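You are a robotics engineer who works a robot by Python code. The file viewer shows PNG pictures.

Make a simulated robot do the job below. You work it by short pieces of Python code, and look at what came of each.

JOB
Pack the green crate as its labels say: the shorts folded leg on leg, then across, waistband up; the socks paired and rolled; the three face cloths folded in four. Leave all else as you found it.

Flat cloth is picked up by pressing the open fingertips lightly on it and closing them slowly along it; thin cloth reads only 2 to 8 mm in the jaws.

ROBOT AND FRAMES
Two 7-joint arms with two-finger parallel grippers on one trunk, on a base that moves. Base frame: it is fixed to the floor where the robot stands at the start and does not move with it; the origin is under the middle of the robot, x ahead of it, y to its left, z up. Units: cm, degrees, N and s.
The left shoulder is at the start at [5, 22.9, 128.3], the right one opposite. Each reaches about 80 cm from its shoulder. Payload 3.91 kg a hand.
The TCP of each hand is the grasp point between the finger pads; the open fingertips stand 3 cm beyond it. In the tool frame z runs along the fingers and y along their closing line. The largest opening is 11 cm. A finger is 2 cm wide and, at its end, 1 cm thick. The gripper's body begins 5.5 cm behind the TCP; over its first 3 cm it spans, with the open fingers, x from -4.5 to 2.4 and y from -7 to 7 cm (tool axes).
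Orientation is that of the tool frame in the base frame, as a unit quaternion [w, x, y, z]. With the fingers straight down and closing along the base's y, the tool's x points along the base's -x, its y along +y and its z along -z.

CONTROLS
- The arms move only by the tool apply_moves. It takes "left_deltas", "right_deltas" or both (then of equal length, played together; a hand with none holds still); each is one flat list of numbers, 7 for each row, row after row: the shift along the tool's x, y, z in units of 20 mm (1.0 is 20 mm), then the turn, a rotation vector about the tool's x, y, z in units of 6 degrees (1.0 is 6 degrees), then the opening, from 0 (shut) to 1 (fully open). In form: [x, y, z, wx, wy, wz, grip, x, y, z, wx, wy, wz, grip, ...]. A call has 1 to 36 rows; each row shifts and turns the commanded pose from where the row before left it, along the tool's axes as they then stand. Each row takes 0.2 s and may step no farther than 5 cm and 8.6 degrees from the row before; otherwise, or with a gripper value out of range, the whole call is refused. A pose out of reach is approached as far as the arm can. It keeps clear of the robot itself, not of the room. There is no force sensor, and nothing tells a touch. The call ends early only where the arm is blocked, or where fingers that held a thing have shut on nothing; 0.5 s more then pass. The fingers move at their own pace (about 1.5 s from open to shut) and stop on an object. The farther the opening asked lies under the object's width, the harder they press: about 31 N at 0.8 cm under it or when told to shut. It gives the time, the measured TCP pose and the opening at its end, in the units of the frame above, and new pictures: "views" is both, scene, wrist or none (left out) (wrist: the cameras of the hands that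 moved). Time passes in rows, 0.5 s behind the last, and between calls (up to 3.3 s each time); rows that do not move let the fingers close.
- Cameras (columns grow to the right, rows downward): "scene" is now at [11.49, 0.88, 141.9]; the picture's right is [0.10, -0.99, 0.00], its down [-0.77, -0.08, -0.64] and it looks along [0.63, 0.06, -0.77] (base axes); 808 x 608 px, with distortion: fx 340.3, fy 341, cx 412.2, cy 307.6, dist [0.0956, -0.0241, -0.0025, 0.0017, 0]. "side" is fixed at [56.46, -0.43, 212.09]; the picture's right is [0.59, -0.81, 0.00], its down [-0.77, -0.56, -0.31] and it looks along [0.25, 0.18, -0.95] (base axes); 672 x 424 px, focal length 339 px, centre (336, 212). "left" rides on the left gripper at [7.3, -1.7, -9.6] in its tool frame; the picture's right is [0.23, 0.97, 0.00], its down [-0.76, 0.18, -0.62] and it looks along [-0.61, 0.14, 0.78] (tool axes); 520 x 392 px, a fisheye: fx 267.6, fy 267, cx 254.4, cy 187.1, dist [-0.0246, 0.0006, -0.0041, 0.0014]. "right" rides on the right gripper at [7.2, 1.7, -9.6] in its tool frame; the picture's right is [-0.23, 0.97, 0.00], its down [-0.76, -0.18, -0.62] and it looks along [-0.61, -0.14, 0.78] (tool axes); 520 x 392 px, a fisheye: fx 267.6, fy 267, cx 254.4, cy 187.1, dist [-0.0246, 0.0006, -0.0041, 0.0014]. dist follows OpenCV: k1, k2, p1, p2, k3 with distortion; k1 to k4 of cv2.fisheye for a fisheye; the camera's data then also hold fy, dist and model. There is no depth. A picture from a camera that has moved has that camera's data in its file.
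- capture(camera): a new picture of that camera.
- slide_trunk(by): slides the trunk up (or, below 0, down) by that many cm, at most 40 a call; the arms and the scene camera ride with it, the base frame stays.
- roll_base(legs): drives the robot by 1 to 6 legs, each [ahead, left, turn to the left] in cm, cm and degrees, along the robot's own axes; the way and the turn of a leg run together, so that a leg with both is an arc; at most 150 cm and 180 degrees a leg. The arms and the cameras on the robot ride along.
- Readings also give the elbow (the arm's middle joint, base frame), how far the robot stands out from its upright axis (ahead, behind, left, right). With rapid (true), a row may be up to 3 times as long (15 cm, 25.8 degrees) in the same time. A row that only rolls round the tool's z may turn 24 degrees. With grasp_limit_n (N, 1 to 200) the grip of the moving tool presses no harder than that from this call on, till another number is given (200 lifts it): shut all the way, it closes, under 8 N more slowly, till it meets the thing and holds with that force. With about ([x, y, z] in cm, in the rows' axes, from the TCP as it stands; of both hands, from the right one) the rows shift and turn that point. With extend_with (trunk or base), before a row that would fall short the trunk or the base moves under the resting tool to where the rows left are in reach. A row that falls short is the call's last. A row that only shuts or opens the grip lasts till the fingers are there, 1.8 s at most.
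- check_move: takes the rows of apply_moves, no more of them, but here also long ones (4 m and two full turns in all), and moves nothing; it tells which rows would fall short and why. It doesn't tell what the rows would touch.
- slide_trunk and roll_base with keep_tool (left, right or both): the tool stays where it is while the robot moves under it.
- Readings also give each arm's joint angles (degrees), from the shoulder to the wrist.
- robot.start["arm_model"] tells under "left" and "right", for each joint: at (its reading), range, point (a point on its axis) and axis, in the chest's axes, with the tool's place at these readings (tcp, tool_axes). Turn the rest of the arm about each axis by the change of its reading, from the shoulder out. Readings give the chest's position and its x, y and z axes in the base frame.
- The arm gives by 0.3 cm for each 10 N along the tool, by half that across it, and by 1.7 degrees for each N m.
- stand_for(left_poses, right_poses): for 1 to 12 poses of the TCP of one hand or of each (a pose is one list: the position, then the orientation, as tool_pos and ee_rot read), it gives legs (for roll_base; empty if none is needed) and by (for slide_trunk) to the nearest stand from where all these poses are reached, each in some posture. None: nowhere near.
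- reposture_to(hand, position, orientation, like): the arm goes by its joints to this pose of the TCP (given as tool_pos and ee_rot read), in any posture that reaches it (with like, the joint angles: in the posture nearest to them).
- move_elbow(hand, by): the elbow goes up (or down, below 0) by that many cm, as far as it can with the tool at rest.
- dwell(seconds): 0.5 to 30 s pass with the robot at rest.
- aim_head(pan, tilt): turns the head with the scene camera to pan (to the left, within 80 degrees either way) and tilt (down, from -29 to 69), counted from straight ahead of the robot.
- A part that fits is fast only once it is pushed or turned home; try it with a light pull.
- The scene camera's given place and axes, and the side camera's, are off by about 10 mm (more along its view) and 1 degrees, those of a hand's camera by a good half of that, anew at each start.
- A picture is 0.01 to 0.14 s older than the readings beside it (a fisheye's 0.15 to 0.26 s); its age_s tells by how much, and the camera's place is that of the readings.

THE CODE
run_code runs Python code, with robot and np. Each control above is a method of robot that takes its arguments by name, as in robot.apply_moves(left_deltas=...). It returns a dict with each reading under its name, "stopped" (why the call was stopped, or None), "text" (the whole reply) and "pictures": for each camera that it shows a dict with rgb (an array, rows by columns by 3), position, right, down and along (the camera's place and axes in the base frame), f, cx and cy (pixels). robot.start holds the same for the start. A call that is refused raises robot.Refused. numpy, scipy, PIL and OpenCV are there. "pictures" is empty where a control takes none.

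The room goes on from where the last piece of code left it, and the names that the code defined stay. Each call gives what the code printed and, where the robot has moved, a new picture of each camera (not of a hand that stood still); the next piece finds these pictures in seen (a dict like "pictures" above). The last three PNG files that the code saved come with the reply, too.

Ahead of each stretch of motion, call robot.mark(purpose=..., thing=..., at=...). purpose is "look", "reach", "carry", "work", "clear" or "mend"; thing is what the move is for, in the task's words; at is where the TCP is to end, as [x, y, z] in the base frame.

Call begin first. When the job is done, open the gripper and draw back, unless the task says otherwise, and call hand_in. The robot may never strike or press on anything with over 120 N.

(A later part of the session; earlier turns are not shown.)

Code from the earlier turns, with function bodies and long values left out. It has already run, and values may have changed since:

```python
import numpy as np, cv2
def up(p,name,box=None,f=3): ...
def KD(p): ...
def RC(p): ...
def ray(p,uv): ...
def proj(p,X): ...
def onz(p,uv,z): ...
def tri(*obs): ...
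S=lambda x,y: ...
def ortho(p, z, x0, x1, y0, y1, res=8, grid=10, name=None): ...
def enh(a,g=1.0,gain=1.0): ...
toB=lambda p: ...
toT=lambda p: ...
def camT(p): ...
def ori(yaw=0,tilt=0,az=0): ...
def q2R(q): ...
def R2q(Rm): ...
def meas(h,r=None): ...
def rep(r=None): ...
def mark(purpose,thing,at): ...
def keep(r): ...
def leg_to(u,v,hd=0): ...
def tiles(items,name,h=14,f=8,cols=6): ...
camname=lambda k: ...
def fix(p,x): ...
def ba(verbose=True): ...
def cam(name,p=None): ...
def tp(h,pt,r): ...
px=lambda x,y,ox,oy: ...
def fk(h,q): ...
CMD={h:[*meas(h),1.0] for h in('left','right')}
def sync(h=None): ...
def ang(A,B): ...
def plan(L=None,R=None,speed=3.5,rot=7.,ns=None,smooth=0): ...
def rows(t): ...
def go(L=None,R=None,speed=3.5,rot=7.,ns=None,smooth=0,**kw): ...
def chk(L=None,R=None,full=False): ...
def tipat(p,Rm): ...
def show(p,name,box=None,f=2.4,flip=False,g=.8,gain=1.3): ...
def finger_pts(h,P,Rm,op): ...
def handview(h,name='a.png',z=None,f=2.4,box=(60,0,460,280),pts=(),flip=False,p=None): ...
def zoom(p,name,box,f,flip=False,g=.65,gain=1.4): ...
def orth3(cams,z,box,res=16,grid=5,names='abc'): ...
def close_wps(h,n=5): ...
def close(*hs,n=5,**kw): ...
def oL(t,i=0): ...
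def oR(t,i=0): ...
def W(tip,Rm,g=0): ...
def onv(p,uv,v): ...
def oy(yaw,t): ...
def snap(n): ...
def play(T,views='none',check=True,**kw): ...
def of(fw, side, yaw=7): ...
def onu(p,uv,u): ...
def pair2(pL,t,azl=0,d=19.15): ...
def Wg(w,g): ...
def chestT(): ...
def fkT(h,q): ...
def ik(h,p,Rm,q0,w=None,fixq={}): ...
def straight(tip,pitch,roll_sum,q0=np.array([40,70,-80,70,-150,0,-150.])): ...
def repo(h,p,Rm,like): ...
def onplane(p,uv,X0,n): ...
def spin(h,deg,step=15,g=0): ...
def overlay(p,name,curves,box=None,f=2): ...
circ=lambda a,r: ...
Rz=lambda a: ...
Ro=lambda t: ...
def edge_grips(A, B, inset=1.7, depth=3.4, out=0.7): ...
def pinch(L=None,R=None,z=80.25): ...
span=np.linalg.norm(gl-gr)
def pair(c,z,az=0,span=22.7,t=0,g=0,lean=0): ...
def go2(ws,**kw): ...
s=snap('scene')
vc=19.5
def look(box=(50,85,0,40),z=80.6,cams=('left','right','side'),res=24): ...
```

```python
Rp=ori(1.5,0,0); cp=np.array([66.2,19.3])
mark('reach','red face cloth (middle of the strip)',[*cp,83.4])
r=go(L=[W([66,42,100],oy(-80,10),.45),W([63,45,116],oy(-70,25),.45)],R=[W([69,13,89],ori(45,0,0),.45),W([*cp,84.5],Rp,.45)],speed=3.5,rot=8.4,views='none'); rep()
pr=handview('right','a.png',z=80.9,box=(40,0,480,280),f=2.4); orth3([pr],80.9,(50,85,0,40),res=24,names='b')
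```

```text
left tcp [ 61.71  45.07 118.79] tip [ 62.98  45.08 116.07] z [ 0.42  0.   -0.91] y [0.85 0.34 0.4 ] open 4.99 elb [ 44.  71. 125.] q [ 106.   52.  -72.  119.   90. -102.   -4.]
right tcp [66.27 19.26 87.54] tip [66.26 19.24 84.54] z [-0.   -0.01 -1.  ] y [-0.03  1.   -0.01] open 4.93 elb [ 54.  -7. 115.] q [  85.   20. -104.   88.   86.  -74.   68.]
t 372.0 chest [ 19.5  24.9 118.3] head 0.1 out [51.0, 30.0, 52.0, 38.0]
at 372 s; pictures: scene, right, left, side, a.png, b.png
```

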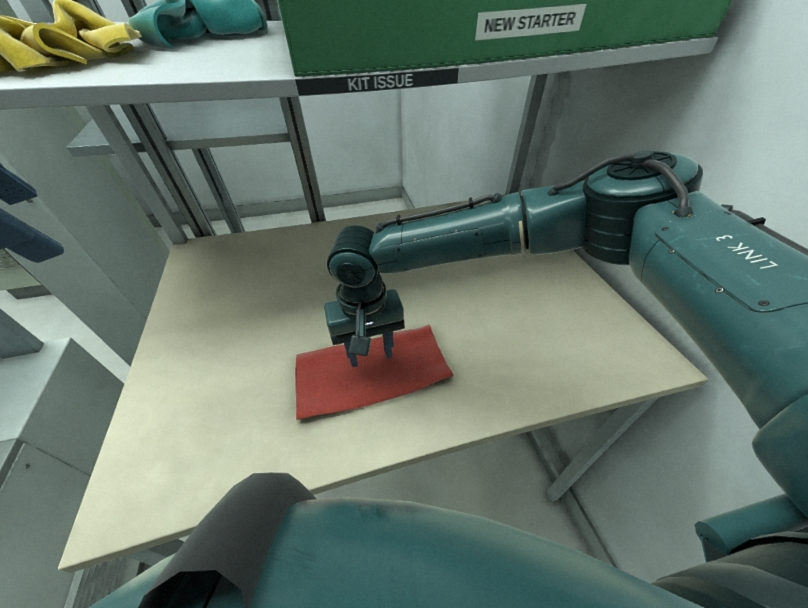

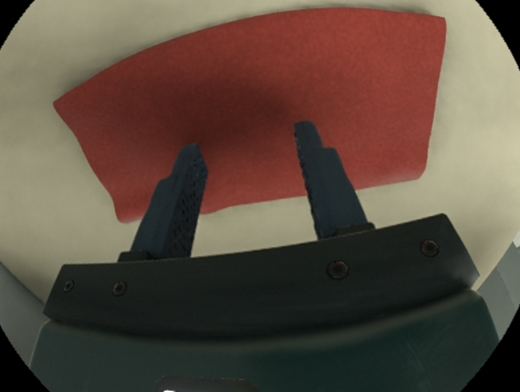

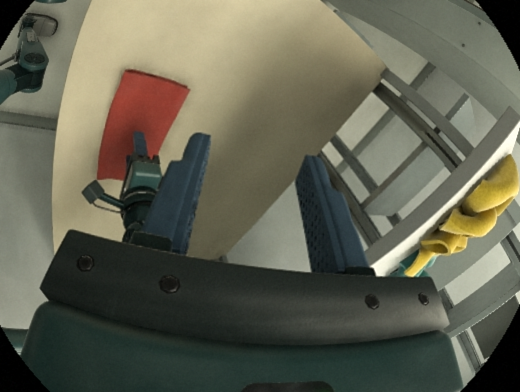

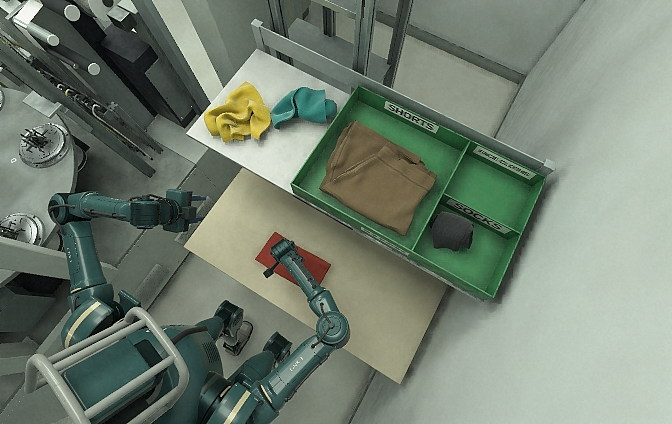

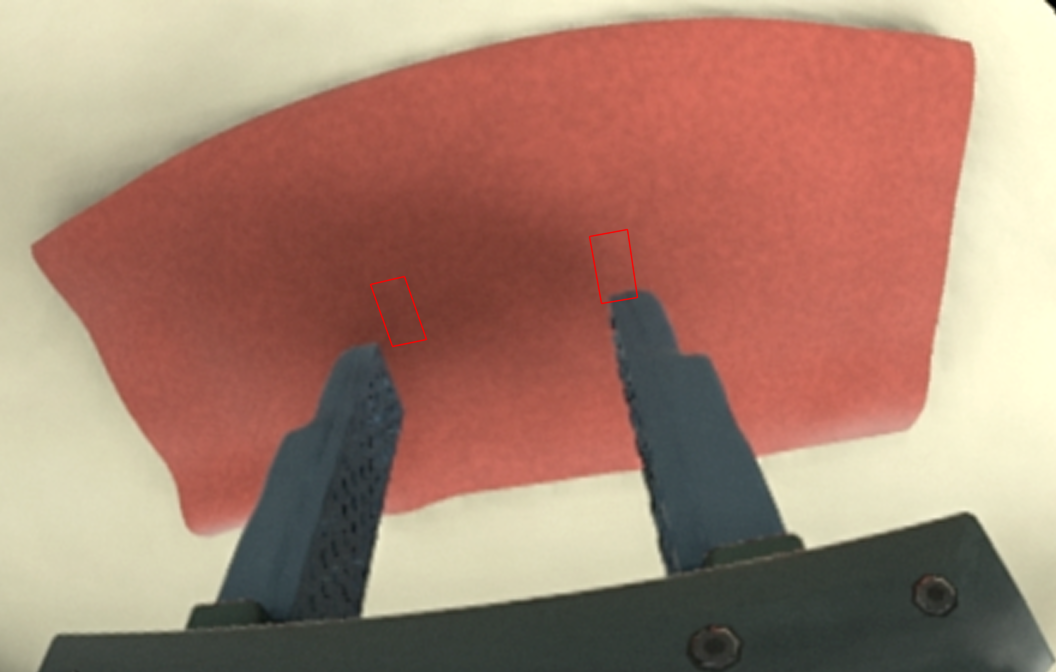

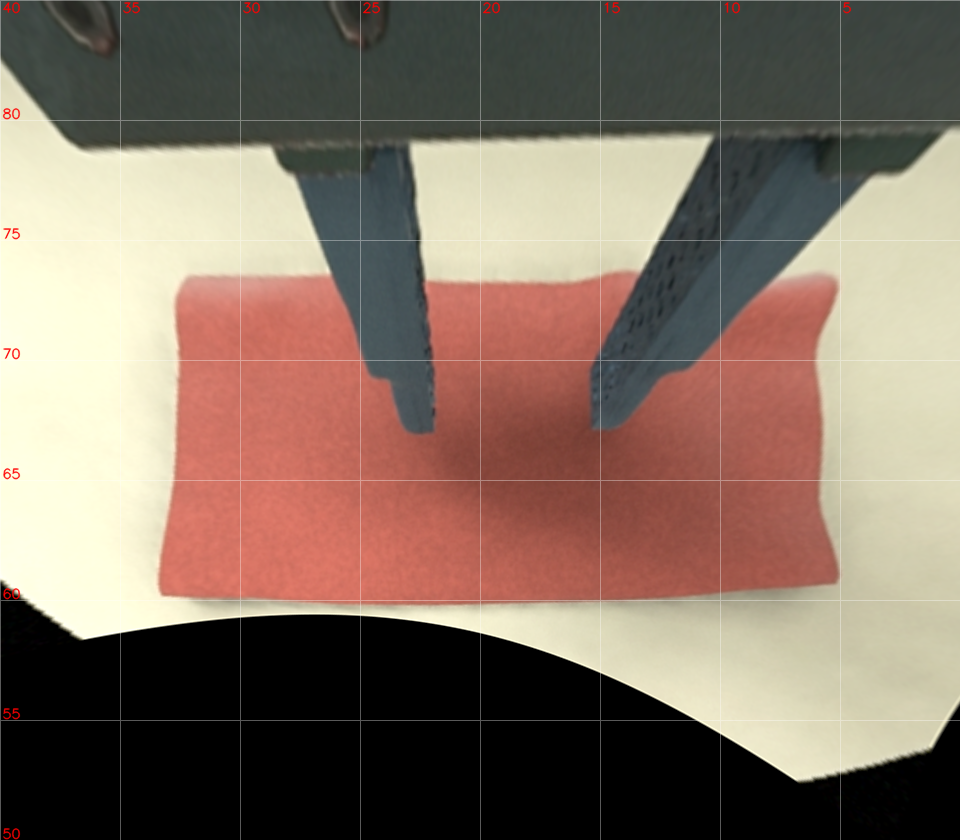

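```python
cp=np.array([66.5,18.98])
r=pinch(R=(cp,Rp,.45),z=80.4)
show(snap('right'),'a.png',f=2)
if r['right_opening']>.6:
    mark('work','red face cloth (second fold)',[*cp,99])
    r=go(R=[W([*cp,86],Rp),W([*cp,96],Rp)],speed=[1.5,2],views='none'); rep()
    show(snap('right'),'b.png',f=2); s=snap('scene'); show(s,'c.png',(260,180,520,440),3.6)
```

```text
!! stopped in row 4 (right hand): the held thing left the tool; the commanded pose is now the measured one {'right': np.float64(0.6939567269483098)} 
 clock: 374.6
left_tool_pos: [56.99, 50.87, 118.79]
left_ee_rot: [0.17, 0.52, 0.826, 0.134]
left_opening: 4.99
left_joint angles: [105.9, 51.8, -72.0, 119.1, 90.3, -102.3, -3.7]
left_elbow: [36.91, 75.0, 124.61]
right_tool_pos: [64.5, 25.51, 84.06]
right_ee_rot: [-0.002, -0.065, 0.998, 0.0]
right_opening: 2.15
right_joint angles: [80.8, 19.2, -105.2, 83.9, 83.1, -71.2, 65.3]
right_elbow: [54.31, -0.9, 113.01]
right joints allow a turn about the tool's z of: [110.0, -230.0]
trunk travel left (down, up): [-40.3, 10.0]
robot x, y, heading: [17.02, 26.39, 5.7]
stands out: [52.0, 30.0, 52.0, 38.0]
c
Traceback (most recent call last):
  File "code117", line 7, in pinch
    r=go(**a,speed=[2,1.2,1,1],views='none'); rep(); return r
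  File "code11", line 49, in go
    def go(L=None,R=None,speed=3.5,rot=7.,ns=None,smooth=0,**kw): return play(plan(L,R,speed,rot,ns,smooth),**kw)
                                                                         ~~~~^^^^^^^^^^^^^^^^^^^^^^^^^^^^^^^^^^^^
  File "code51", line 9, in play
    return _play(T,views=views,**kw)
  File "code11", line 46, in play
    raise RuntimeError('move fell short')
RuntimeError: move fell short
at 375 s; pictures: scene, right, side
```

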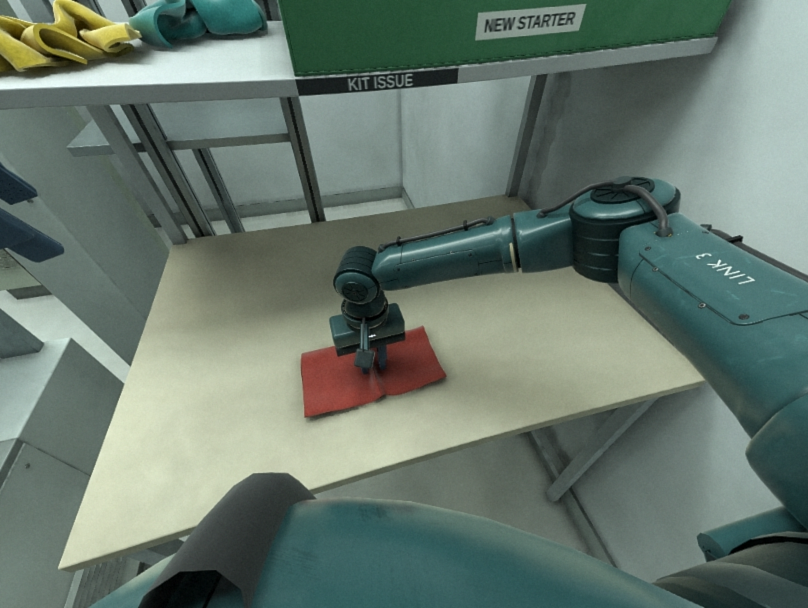

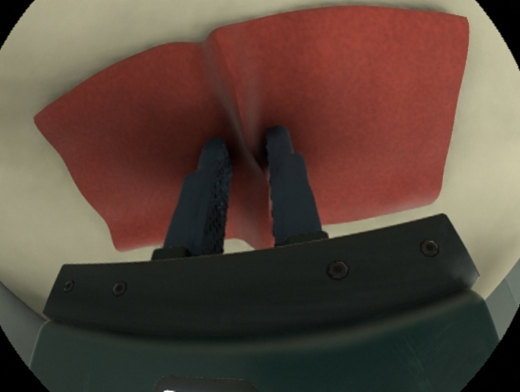

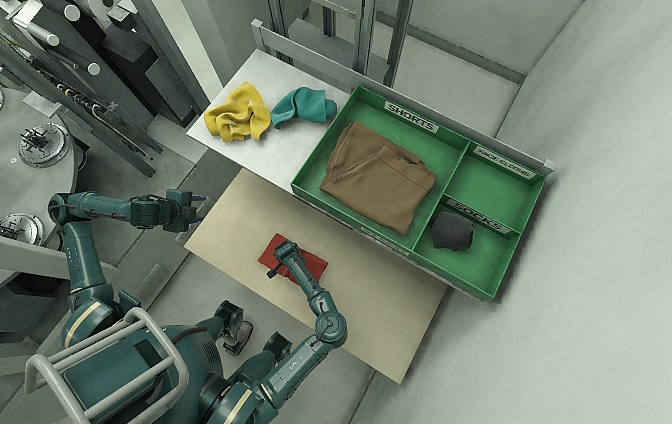

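```python
CMD['right'][2]=.195
r=go(R=[W([*cp,80.6],Rp,.195),(None,None,0)],views='none'); rep()
show(snap('right'),'a.png',f=2)
if r['right_opening']>.6:
    mark('work','red face cloth (second fold)',[*cp,99])
    r=go(R=[W([*cp,86],Rp),W([*cp,96],Rp)],speed=[1.5,2],views='none'); rep()
    show(snap('right'),'b.png',f=2); s=snap('scene'); show(s,'c.png',(260,180,520,440),3.6)
```

```text
left tcp [ 61.67  45.09 118.81] tip [ 62.95  45.1  116.09] z [ 0.42  0.   -0.91] y [0.85 0.34 0.4 ] open 4.99 elb [ 44.  71. 125.] q [ 106.   52.  -72.  119.   90. -102.   -4.]
right tcp [66.61 19.16 83.93] tip [66.63 19.17 80.93] z [ 0.01  0.   -1.  ] y [-0.03  1.    0.  ] open 0.43 elb [ 54.  -6. 113.] q [  80.   19. -105.   84.   82.  -71.   66.]
t 376.1 chest [ 19.4  25.  118.3] head 0.1 out [52.0, 30.0, 52.0, 38.0]
at 376 s; pictures: scene, right, side, a.png
```

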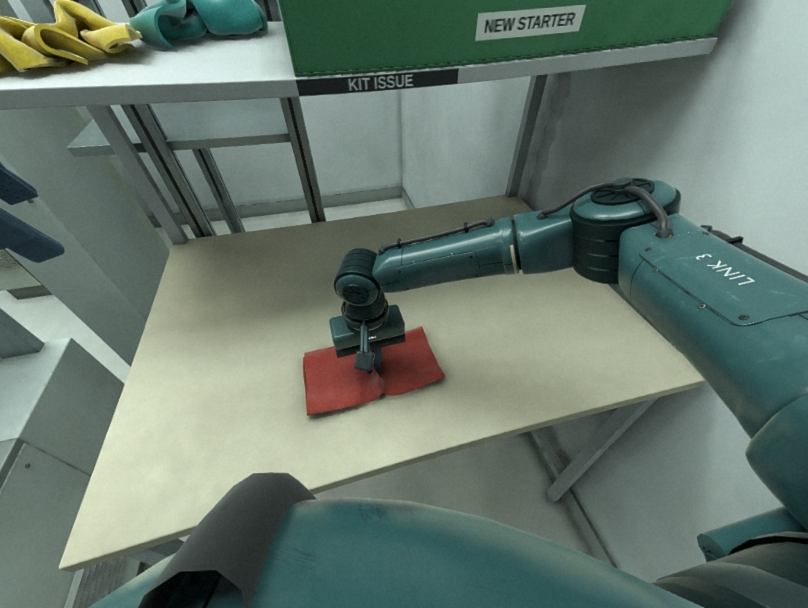

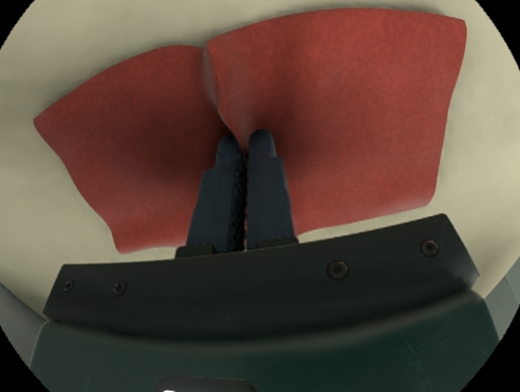

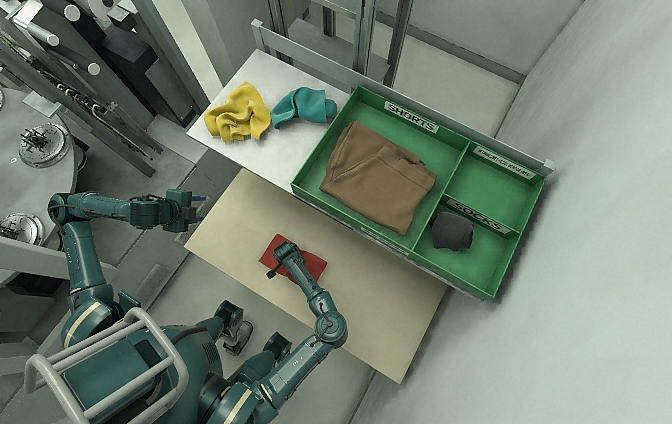

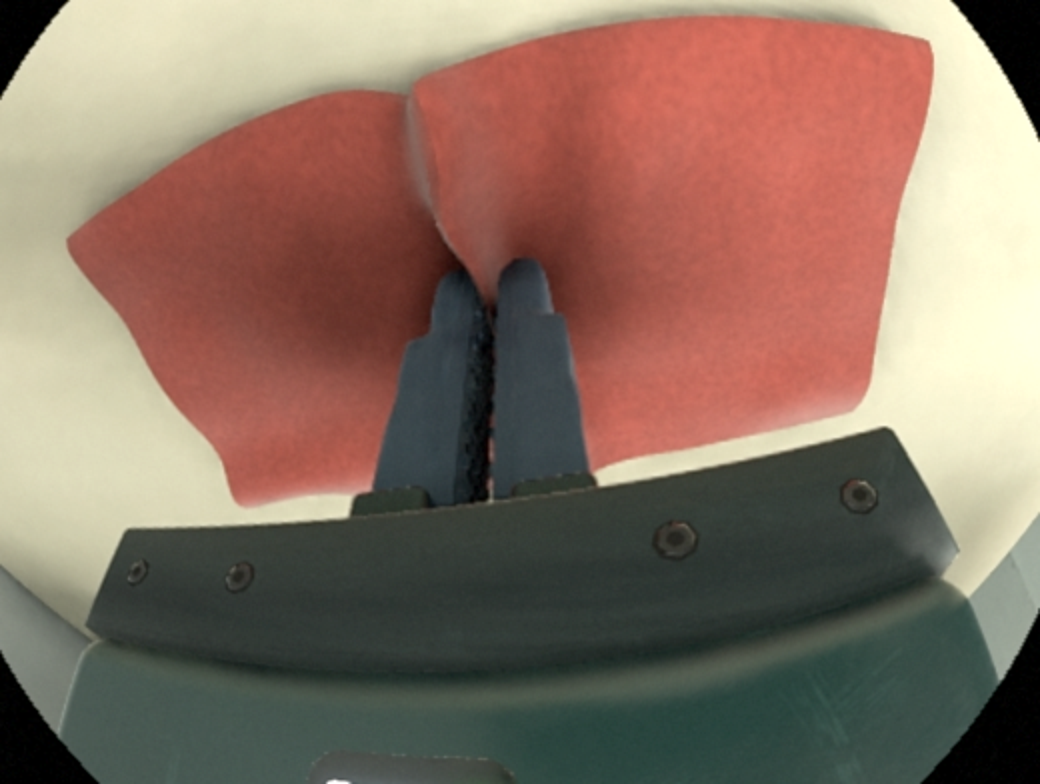

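```python
mark('work','red face cloth (second fold)',[*cp,99])
r=go(R=[W([*cp,86],Rp)],speed=1.3,views='none'); rep()
show(snap('right'),'a.png',f=2); s=snap('scene'); show(s,'b.png',(280,280,480,440),5); show(snap('left'),'c.png',(70,50,220,200),6)
```

```text
left tcp [ 61.73  45.04 118.81] tip [ 63.    45.05 116.09] z [ 0.42  0.   -0.91] y [0.85 0.34 0.4 ] open 4.99 elb [ 44.  71. 125.] q [ 106.   52.  -72.  119.   90. -102.   -4.]
right tcp [66.49 18.95 88.83] tip [66.5  18.95 85.83] z [ 0.01 -0.   -1.  ] y [-0.03  1.   -0.  ] open 0.41 elb [ 54.  -7. 115.] q [  85.   21. -102.   89.   85.  -76.   67.]
t 377.5 chest [ 19.5  25.  118.3] head 0.1 out [51.0, 30.0, 52.0, 39.0]
at 378 s; pictures: scene, right, side, a.png, b.png, c.png
```

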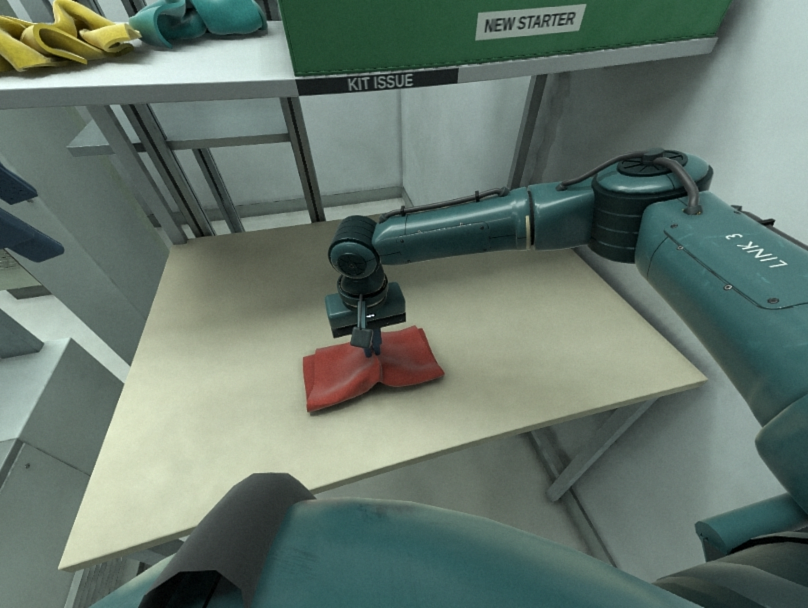

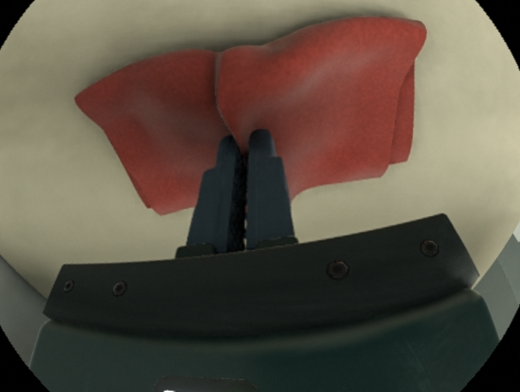

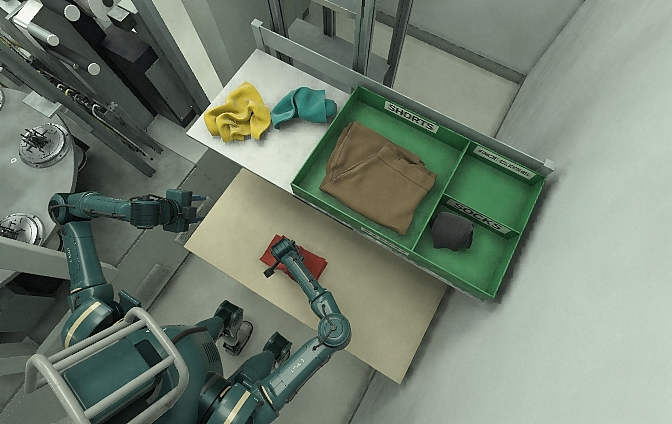

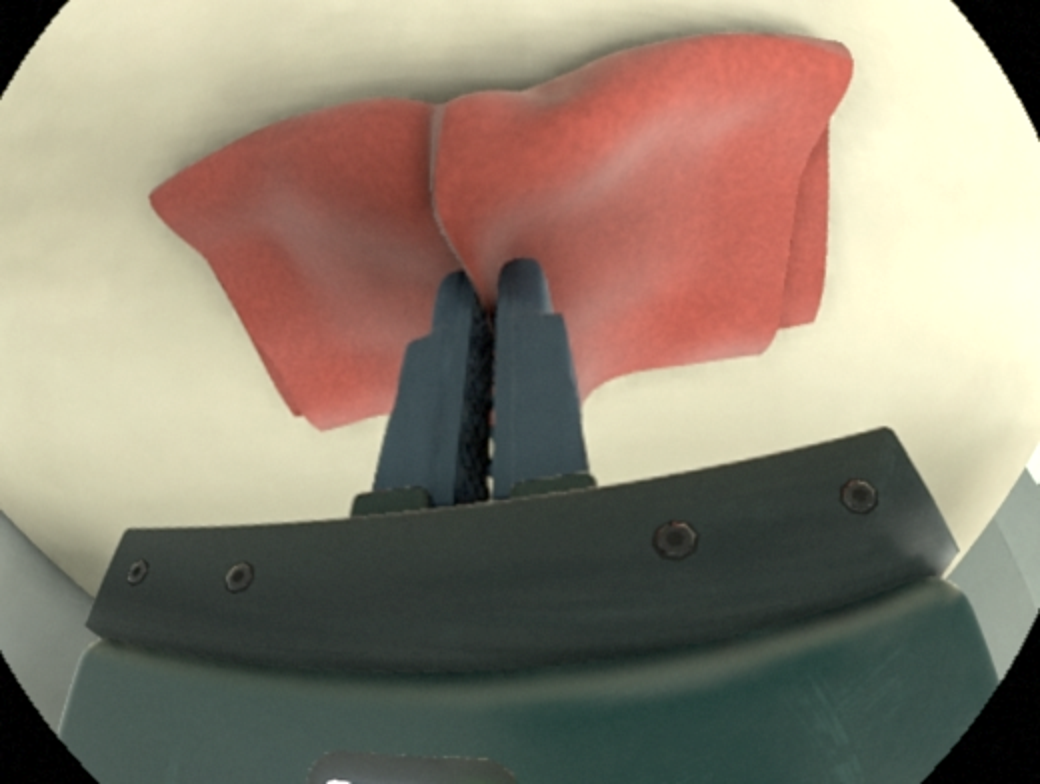

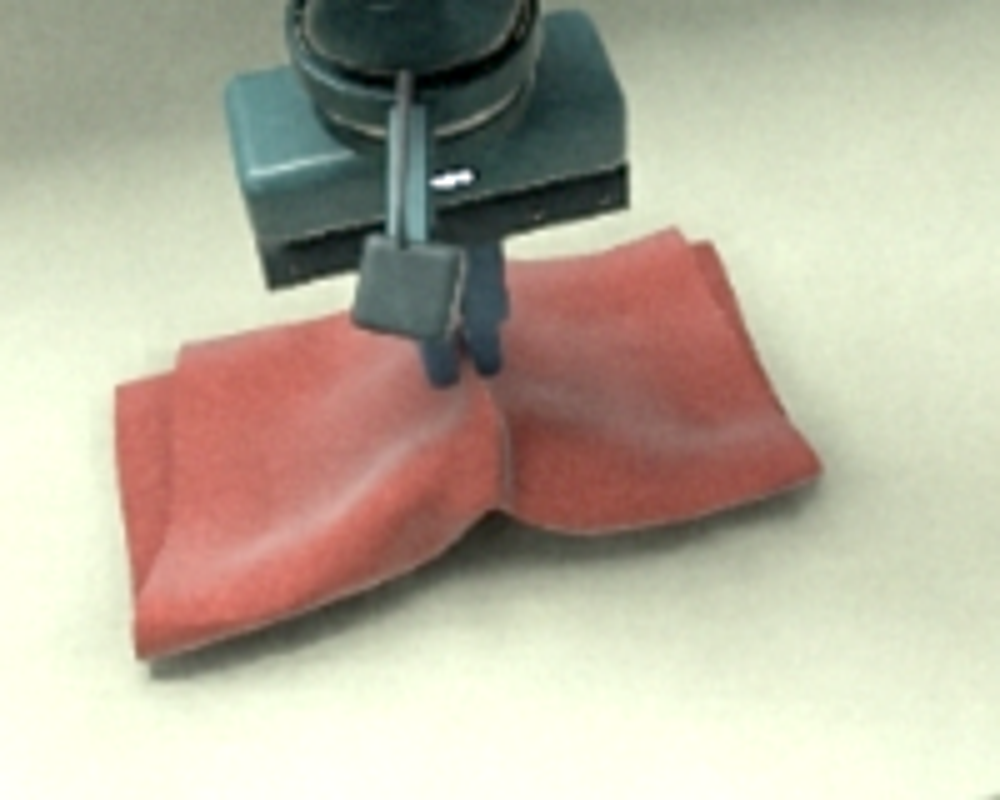

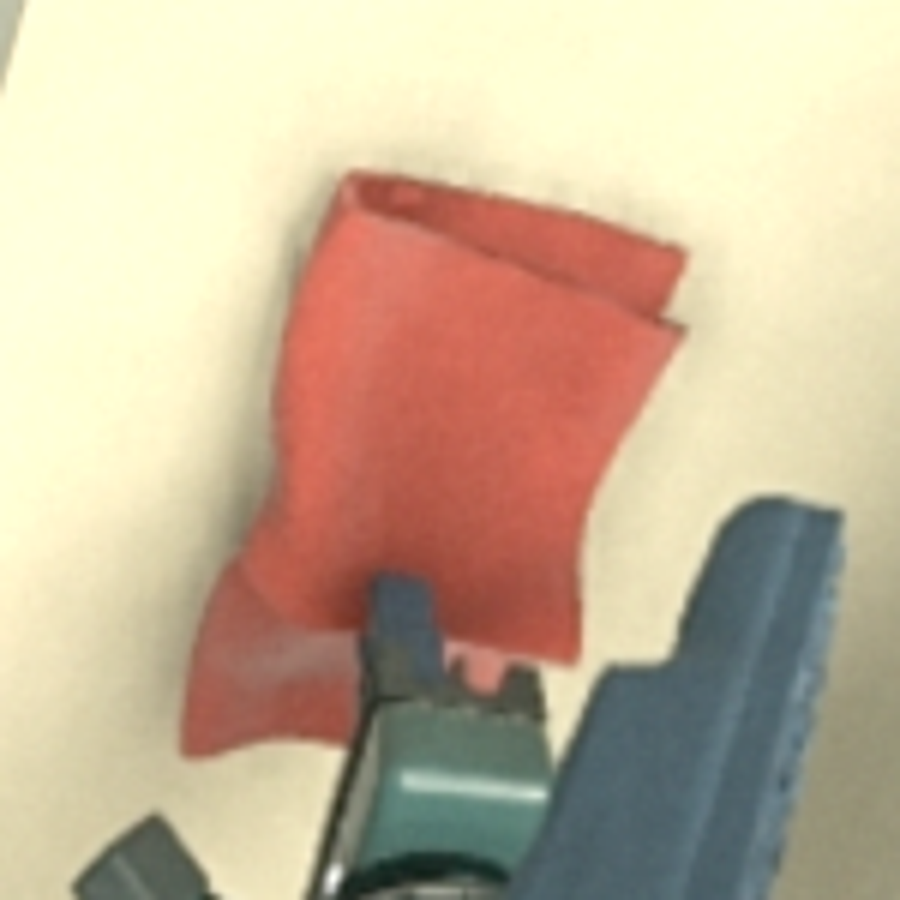

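```python
mark('mend','red face cloth (only the top ply held)',[*cp,84.8])
r=go(R=[W([*cp,81.1],Rp),W([*cp,81.1],Rp,.3),W([*cp,82.5],Rp,.68)],speed=[1.3,1,.5],views='none'); rep()
pr=snap('right'); show(pr,'a.png',f=2); s=snap('scene'); show(s,'b.png',(280,280,480,440),5); orth3([pr],80.9,(50,85,0,40),res=24,names='c')
```

```text
left tcp [ 61.73  45.05 118.8 ] tip [ 63.    45.06 116.08] z [ 0.42  0.   -0.91] y [0.85 0.34 0.4 ] open 4.99 elb [ 44.  71. 124.] q [ 106.   52.  -72.  119.   90. -102.   -4.]
right tcp [66.54 18.97 85.32] tip [66.55 18.98 82.32] z [ 0.  0. -1.] y [-0.03  1.    0.  ] open 7.54 elb [ 54.  -7. 114.] q [  82.   20. -104.   86.   83.  -72.   67.]
t 379.8 chest [ 19.5  24.9 118.2] head 0.1 out [51.0, 30.0, 52.0, 38.0]
at 380 s; pictures: scene, right, side, a.png, b.png, c.png
```

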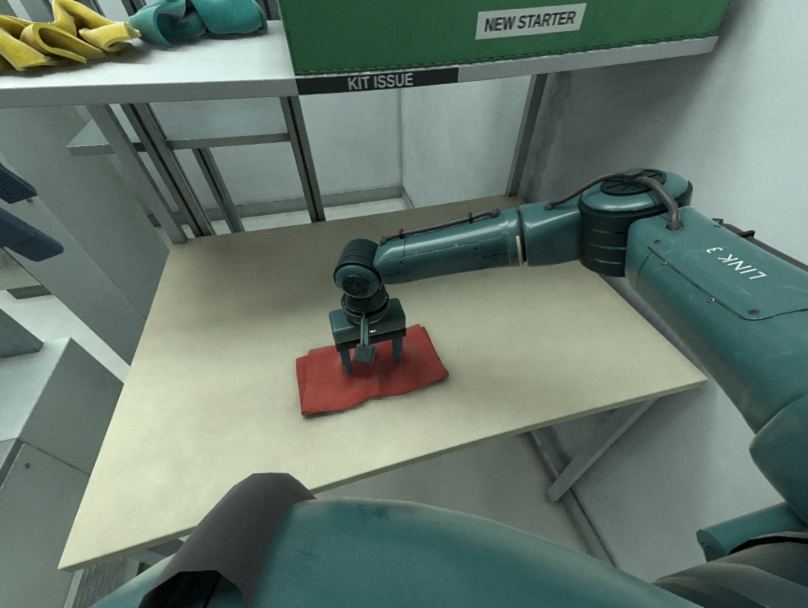

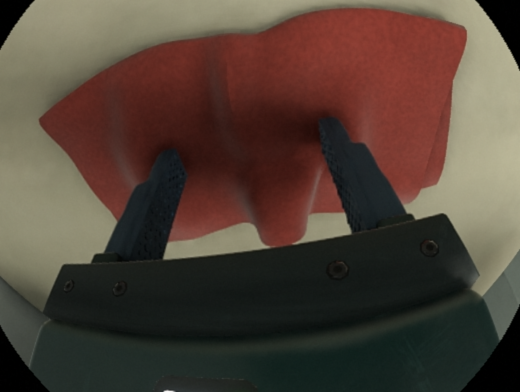

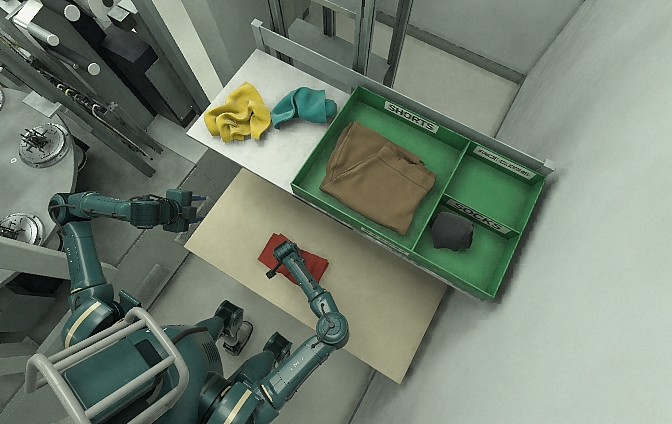

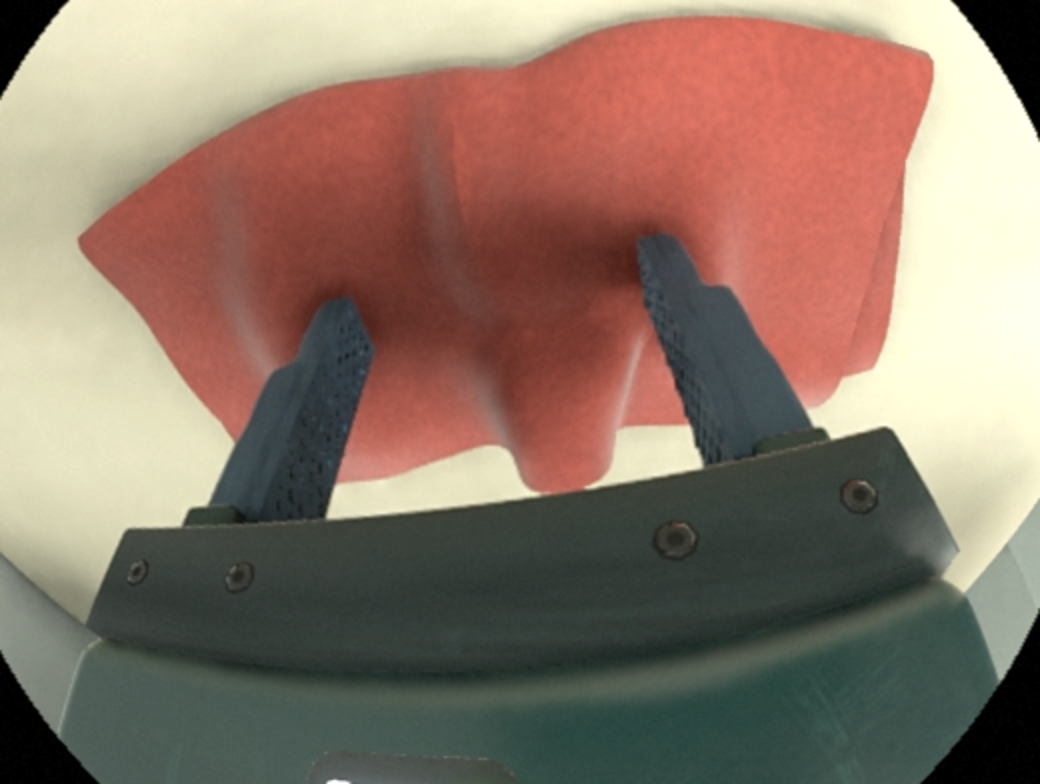

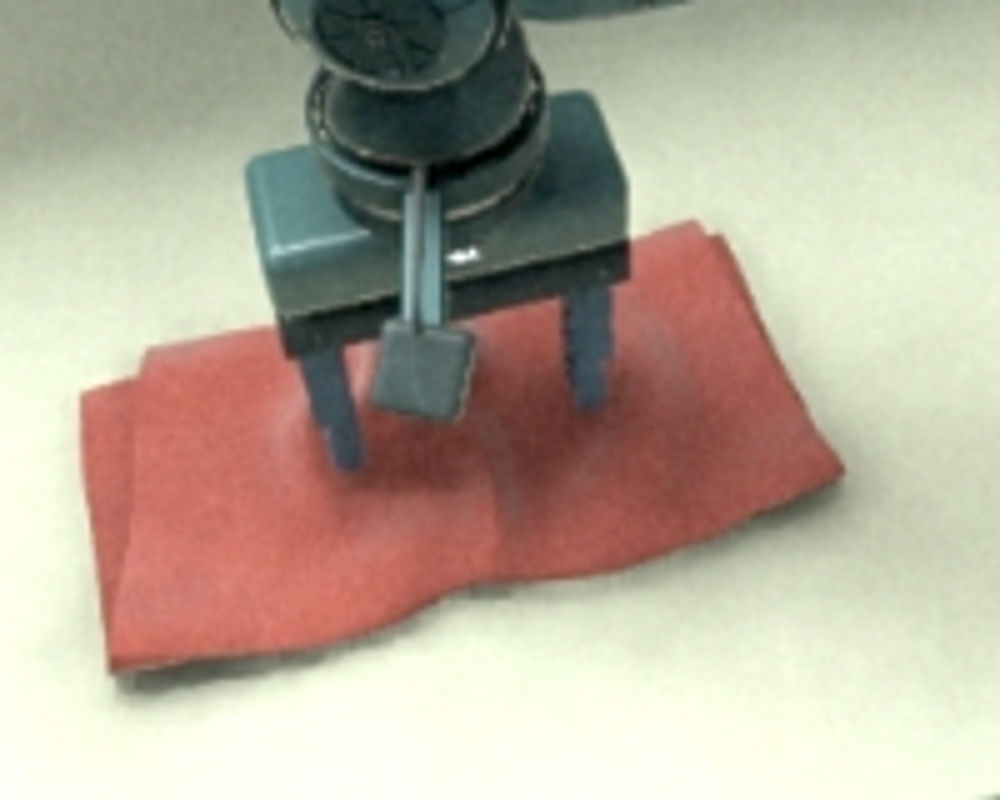

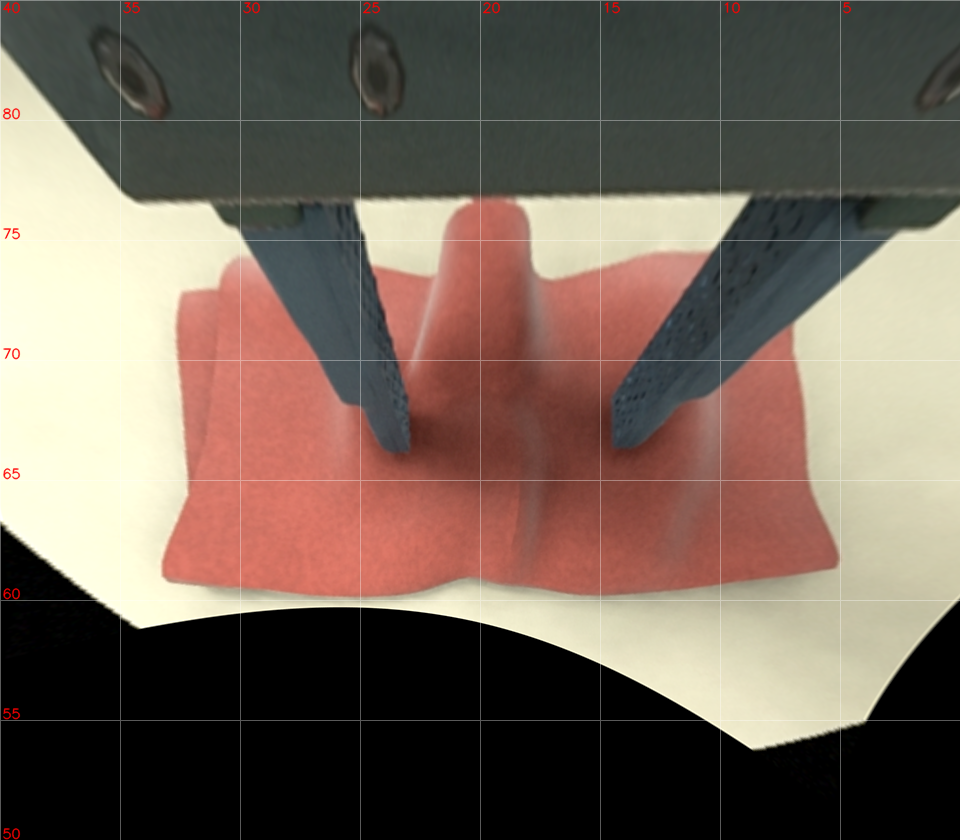

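```python
cp=np.array([66.9,19.0])
mark('reach','red face cloth (middle of the strip)',[*cp,83.5])
r=go(R=[W([*cp,80.55],Rp,.68),(None,None,.85)],speed=1,views='none'); rep()
pr=snap('right'); show(pr,'a.png',f=2)
r=go(R=[(None,None,0)],views='none'); rep()
pr=snap('right'); show(pr,'b.png',f=2); s=snap('scene'); show(s,'c.png',(280,280,480,440),5)
```

```text
left tcp [ 61.65  45.07 118.81] tip [ 62.92  45.08 116.09] z [ 0.42  0.   -0.91] y [0.85 0.34 0.4 ] open 4.99 elb [ 44.  71. 124.] q [ 106.   52.  -72.  119.   90. -102.   -4.]
right tcp [66.88 19.16 83.91] tip [66.89 19.16 80.91] z [ 0.  0. -1.] y [-0.03  1.    0.  ] open 9.19 elb [ 54.  -6. 113.] q [  80.   19. -105.   84.   82.  -71.   66.]
t 380.7 chest [ 19.4  25.  118.2] head 0.1 out [52.0, 30.0, 52.0, 38.0]
left tcp [ 61.67  45.08 118.82] tip [ 62.94  45.09 116.1 ] z [ 0.42  0.   -0.91] y [0.85 0.34 0.4 ] open 4.99 elb [ 44.  71. 124.] q [ 106.   52.  -72.  119.   90. -102.   -4.]
right tcp [67.   19.11 83.94] tip [67.02 19.12 80.94] z [ 0.  0. -1.] y [-0.03  1.    0.  ] open 1.01 elb [ 54.  -6. 113.] q [  80.   19. -104.   83.   82.  -71.   65.]
t 383.4 chest [ 19.4  25.  118.2] head 0.1 out [52.0, 30.0, 52.0, 38.0]
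at 383 s; pictures: scene, right, side, a.png, b.png, c.png
```

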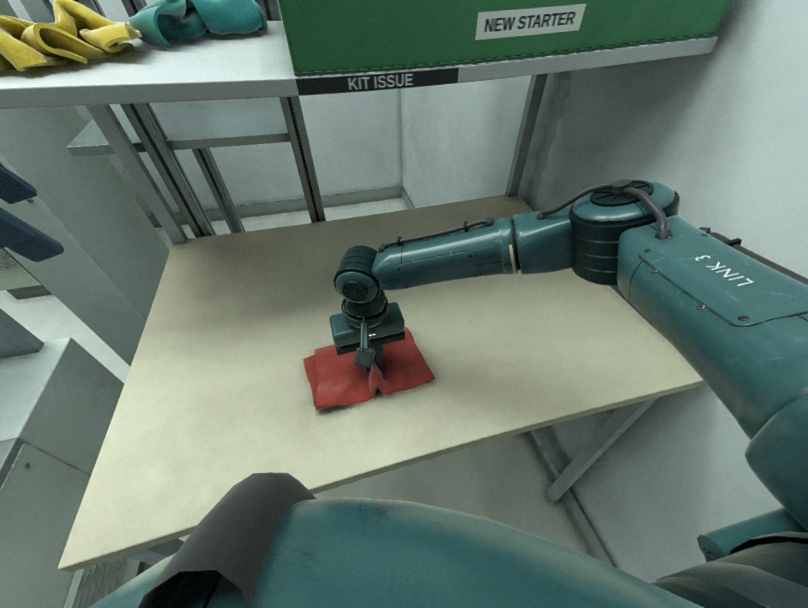

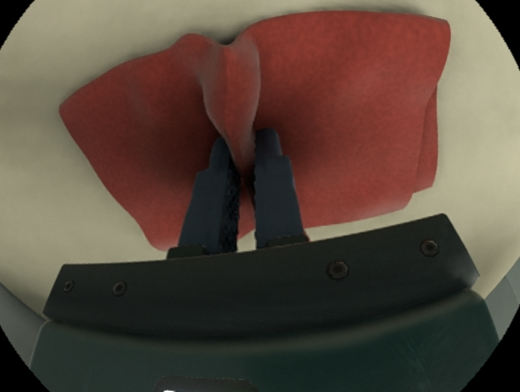

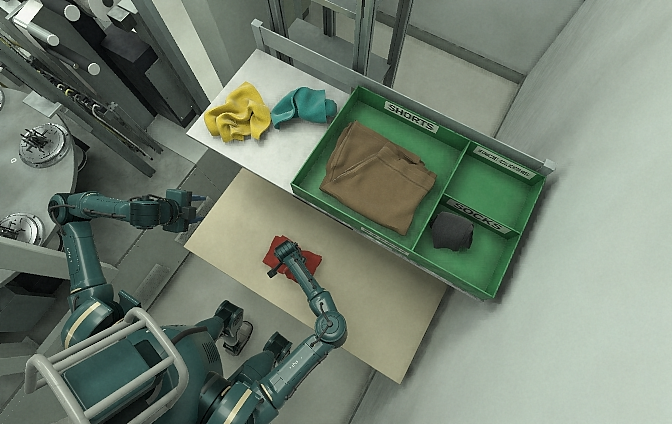

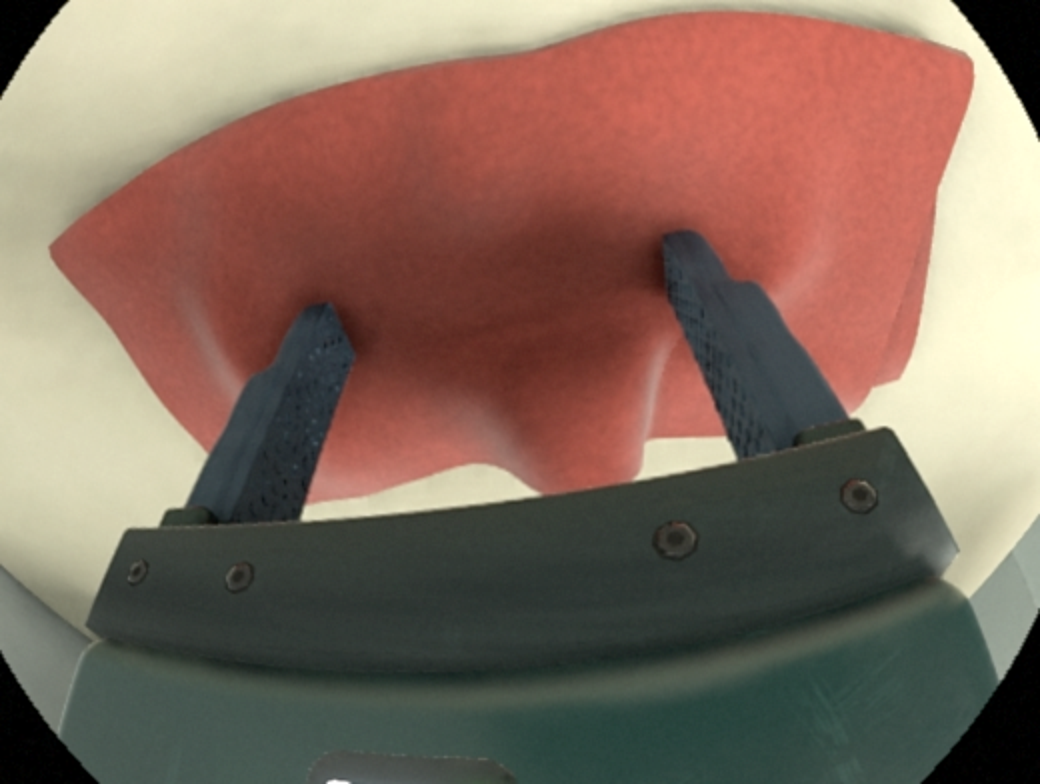

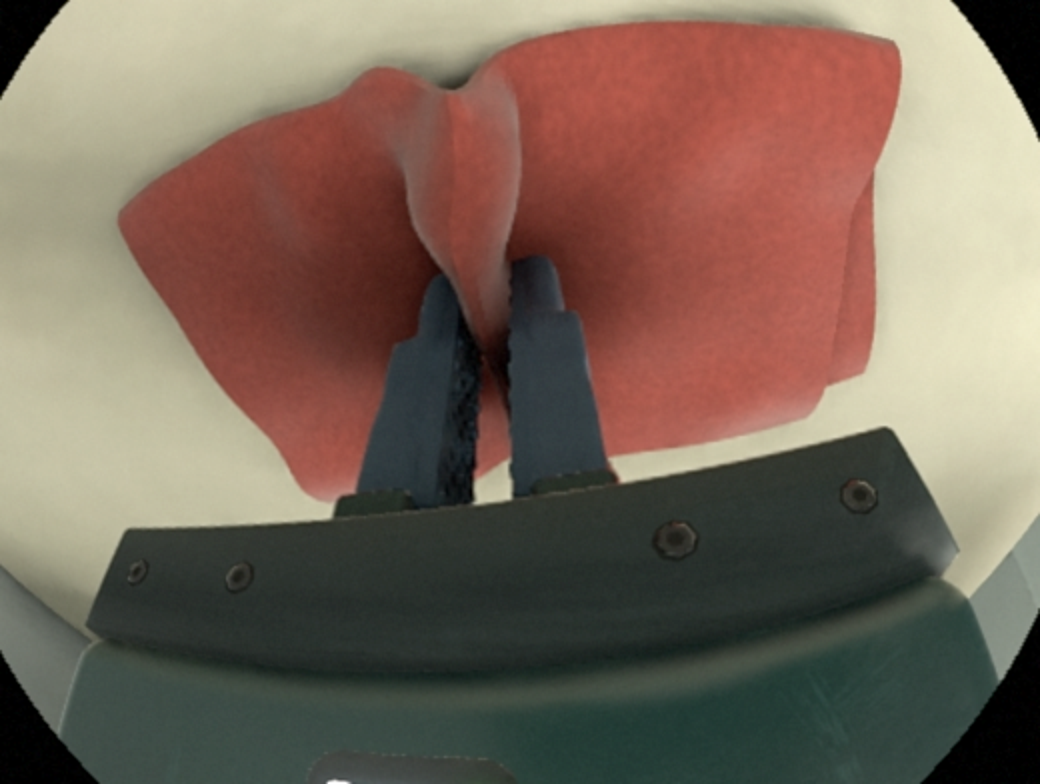

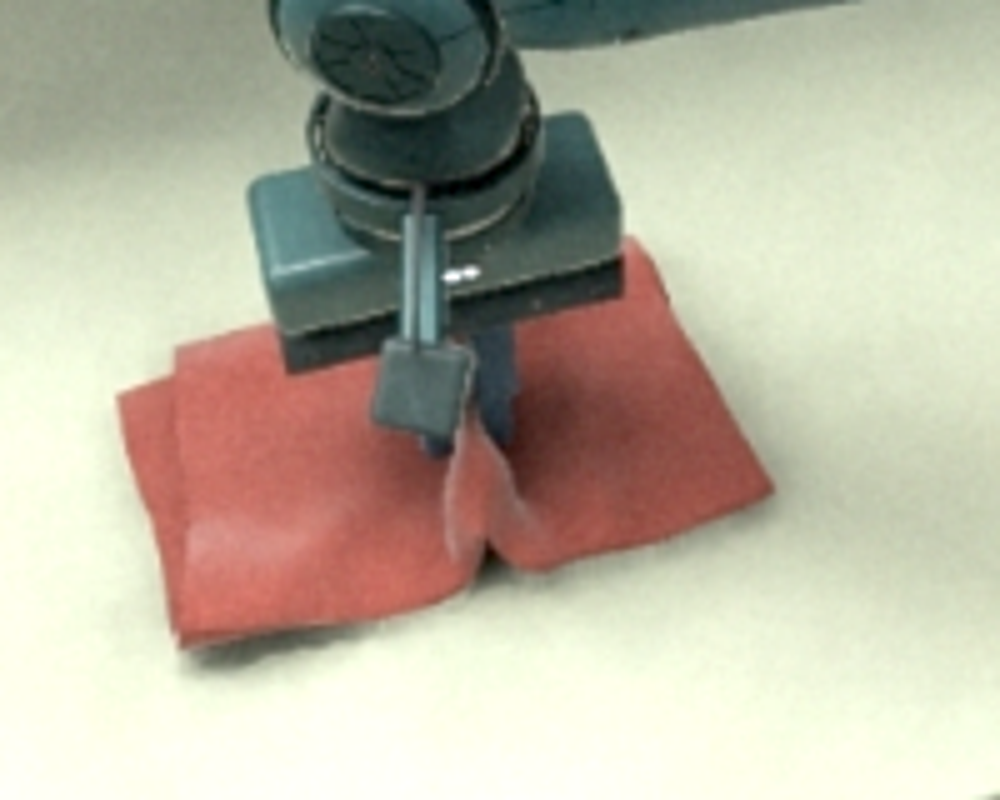

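```python
mark('work','red face cloth (second fold)',[*cp,99])
r=go(R=[W([*cp,86],Rp),W([*cp,96],Rp)],speed=[1.5,2],views='none'); rep()
show(snap('right'),'a.png',f=2); s=snap('scene'); show(s,'b.png',(280,240,480,420),5); show(snap('left'),'c.png',(50,80,220,250),5.5)
```

```text
left tcp [ 61.73  45.06 118.77] tip [ 63.    45.07 116.05] z [ 0.42  0.   -0.91] y [0.85 0.34 0.4 ] open 4.99 elb [ 44.  71. 125.] q [ 106.   52.  -72.  119.   90. -102.   -4.]
right tcp [66.94 18.98 98.81] tip [66.95 18.99 95.81] z [ 0.  0. -1.] y [-0.03  1.    0.  ] open 0.96 elb [ 54.  -8. 120.] q [ 95.  23. -97.  91.  94. -84.  66.]
t 385.9 chest [ 19.5  24.9 118.4] head 0.1 out [52.0, 30.0, 52.0, 39.0]
at 387 s; pictures: scene, right, side, a.png, b.png, c.png
```

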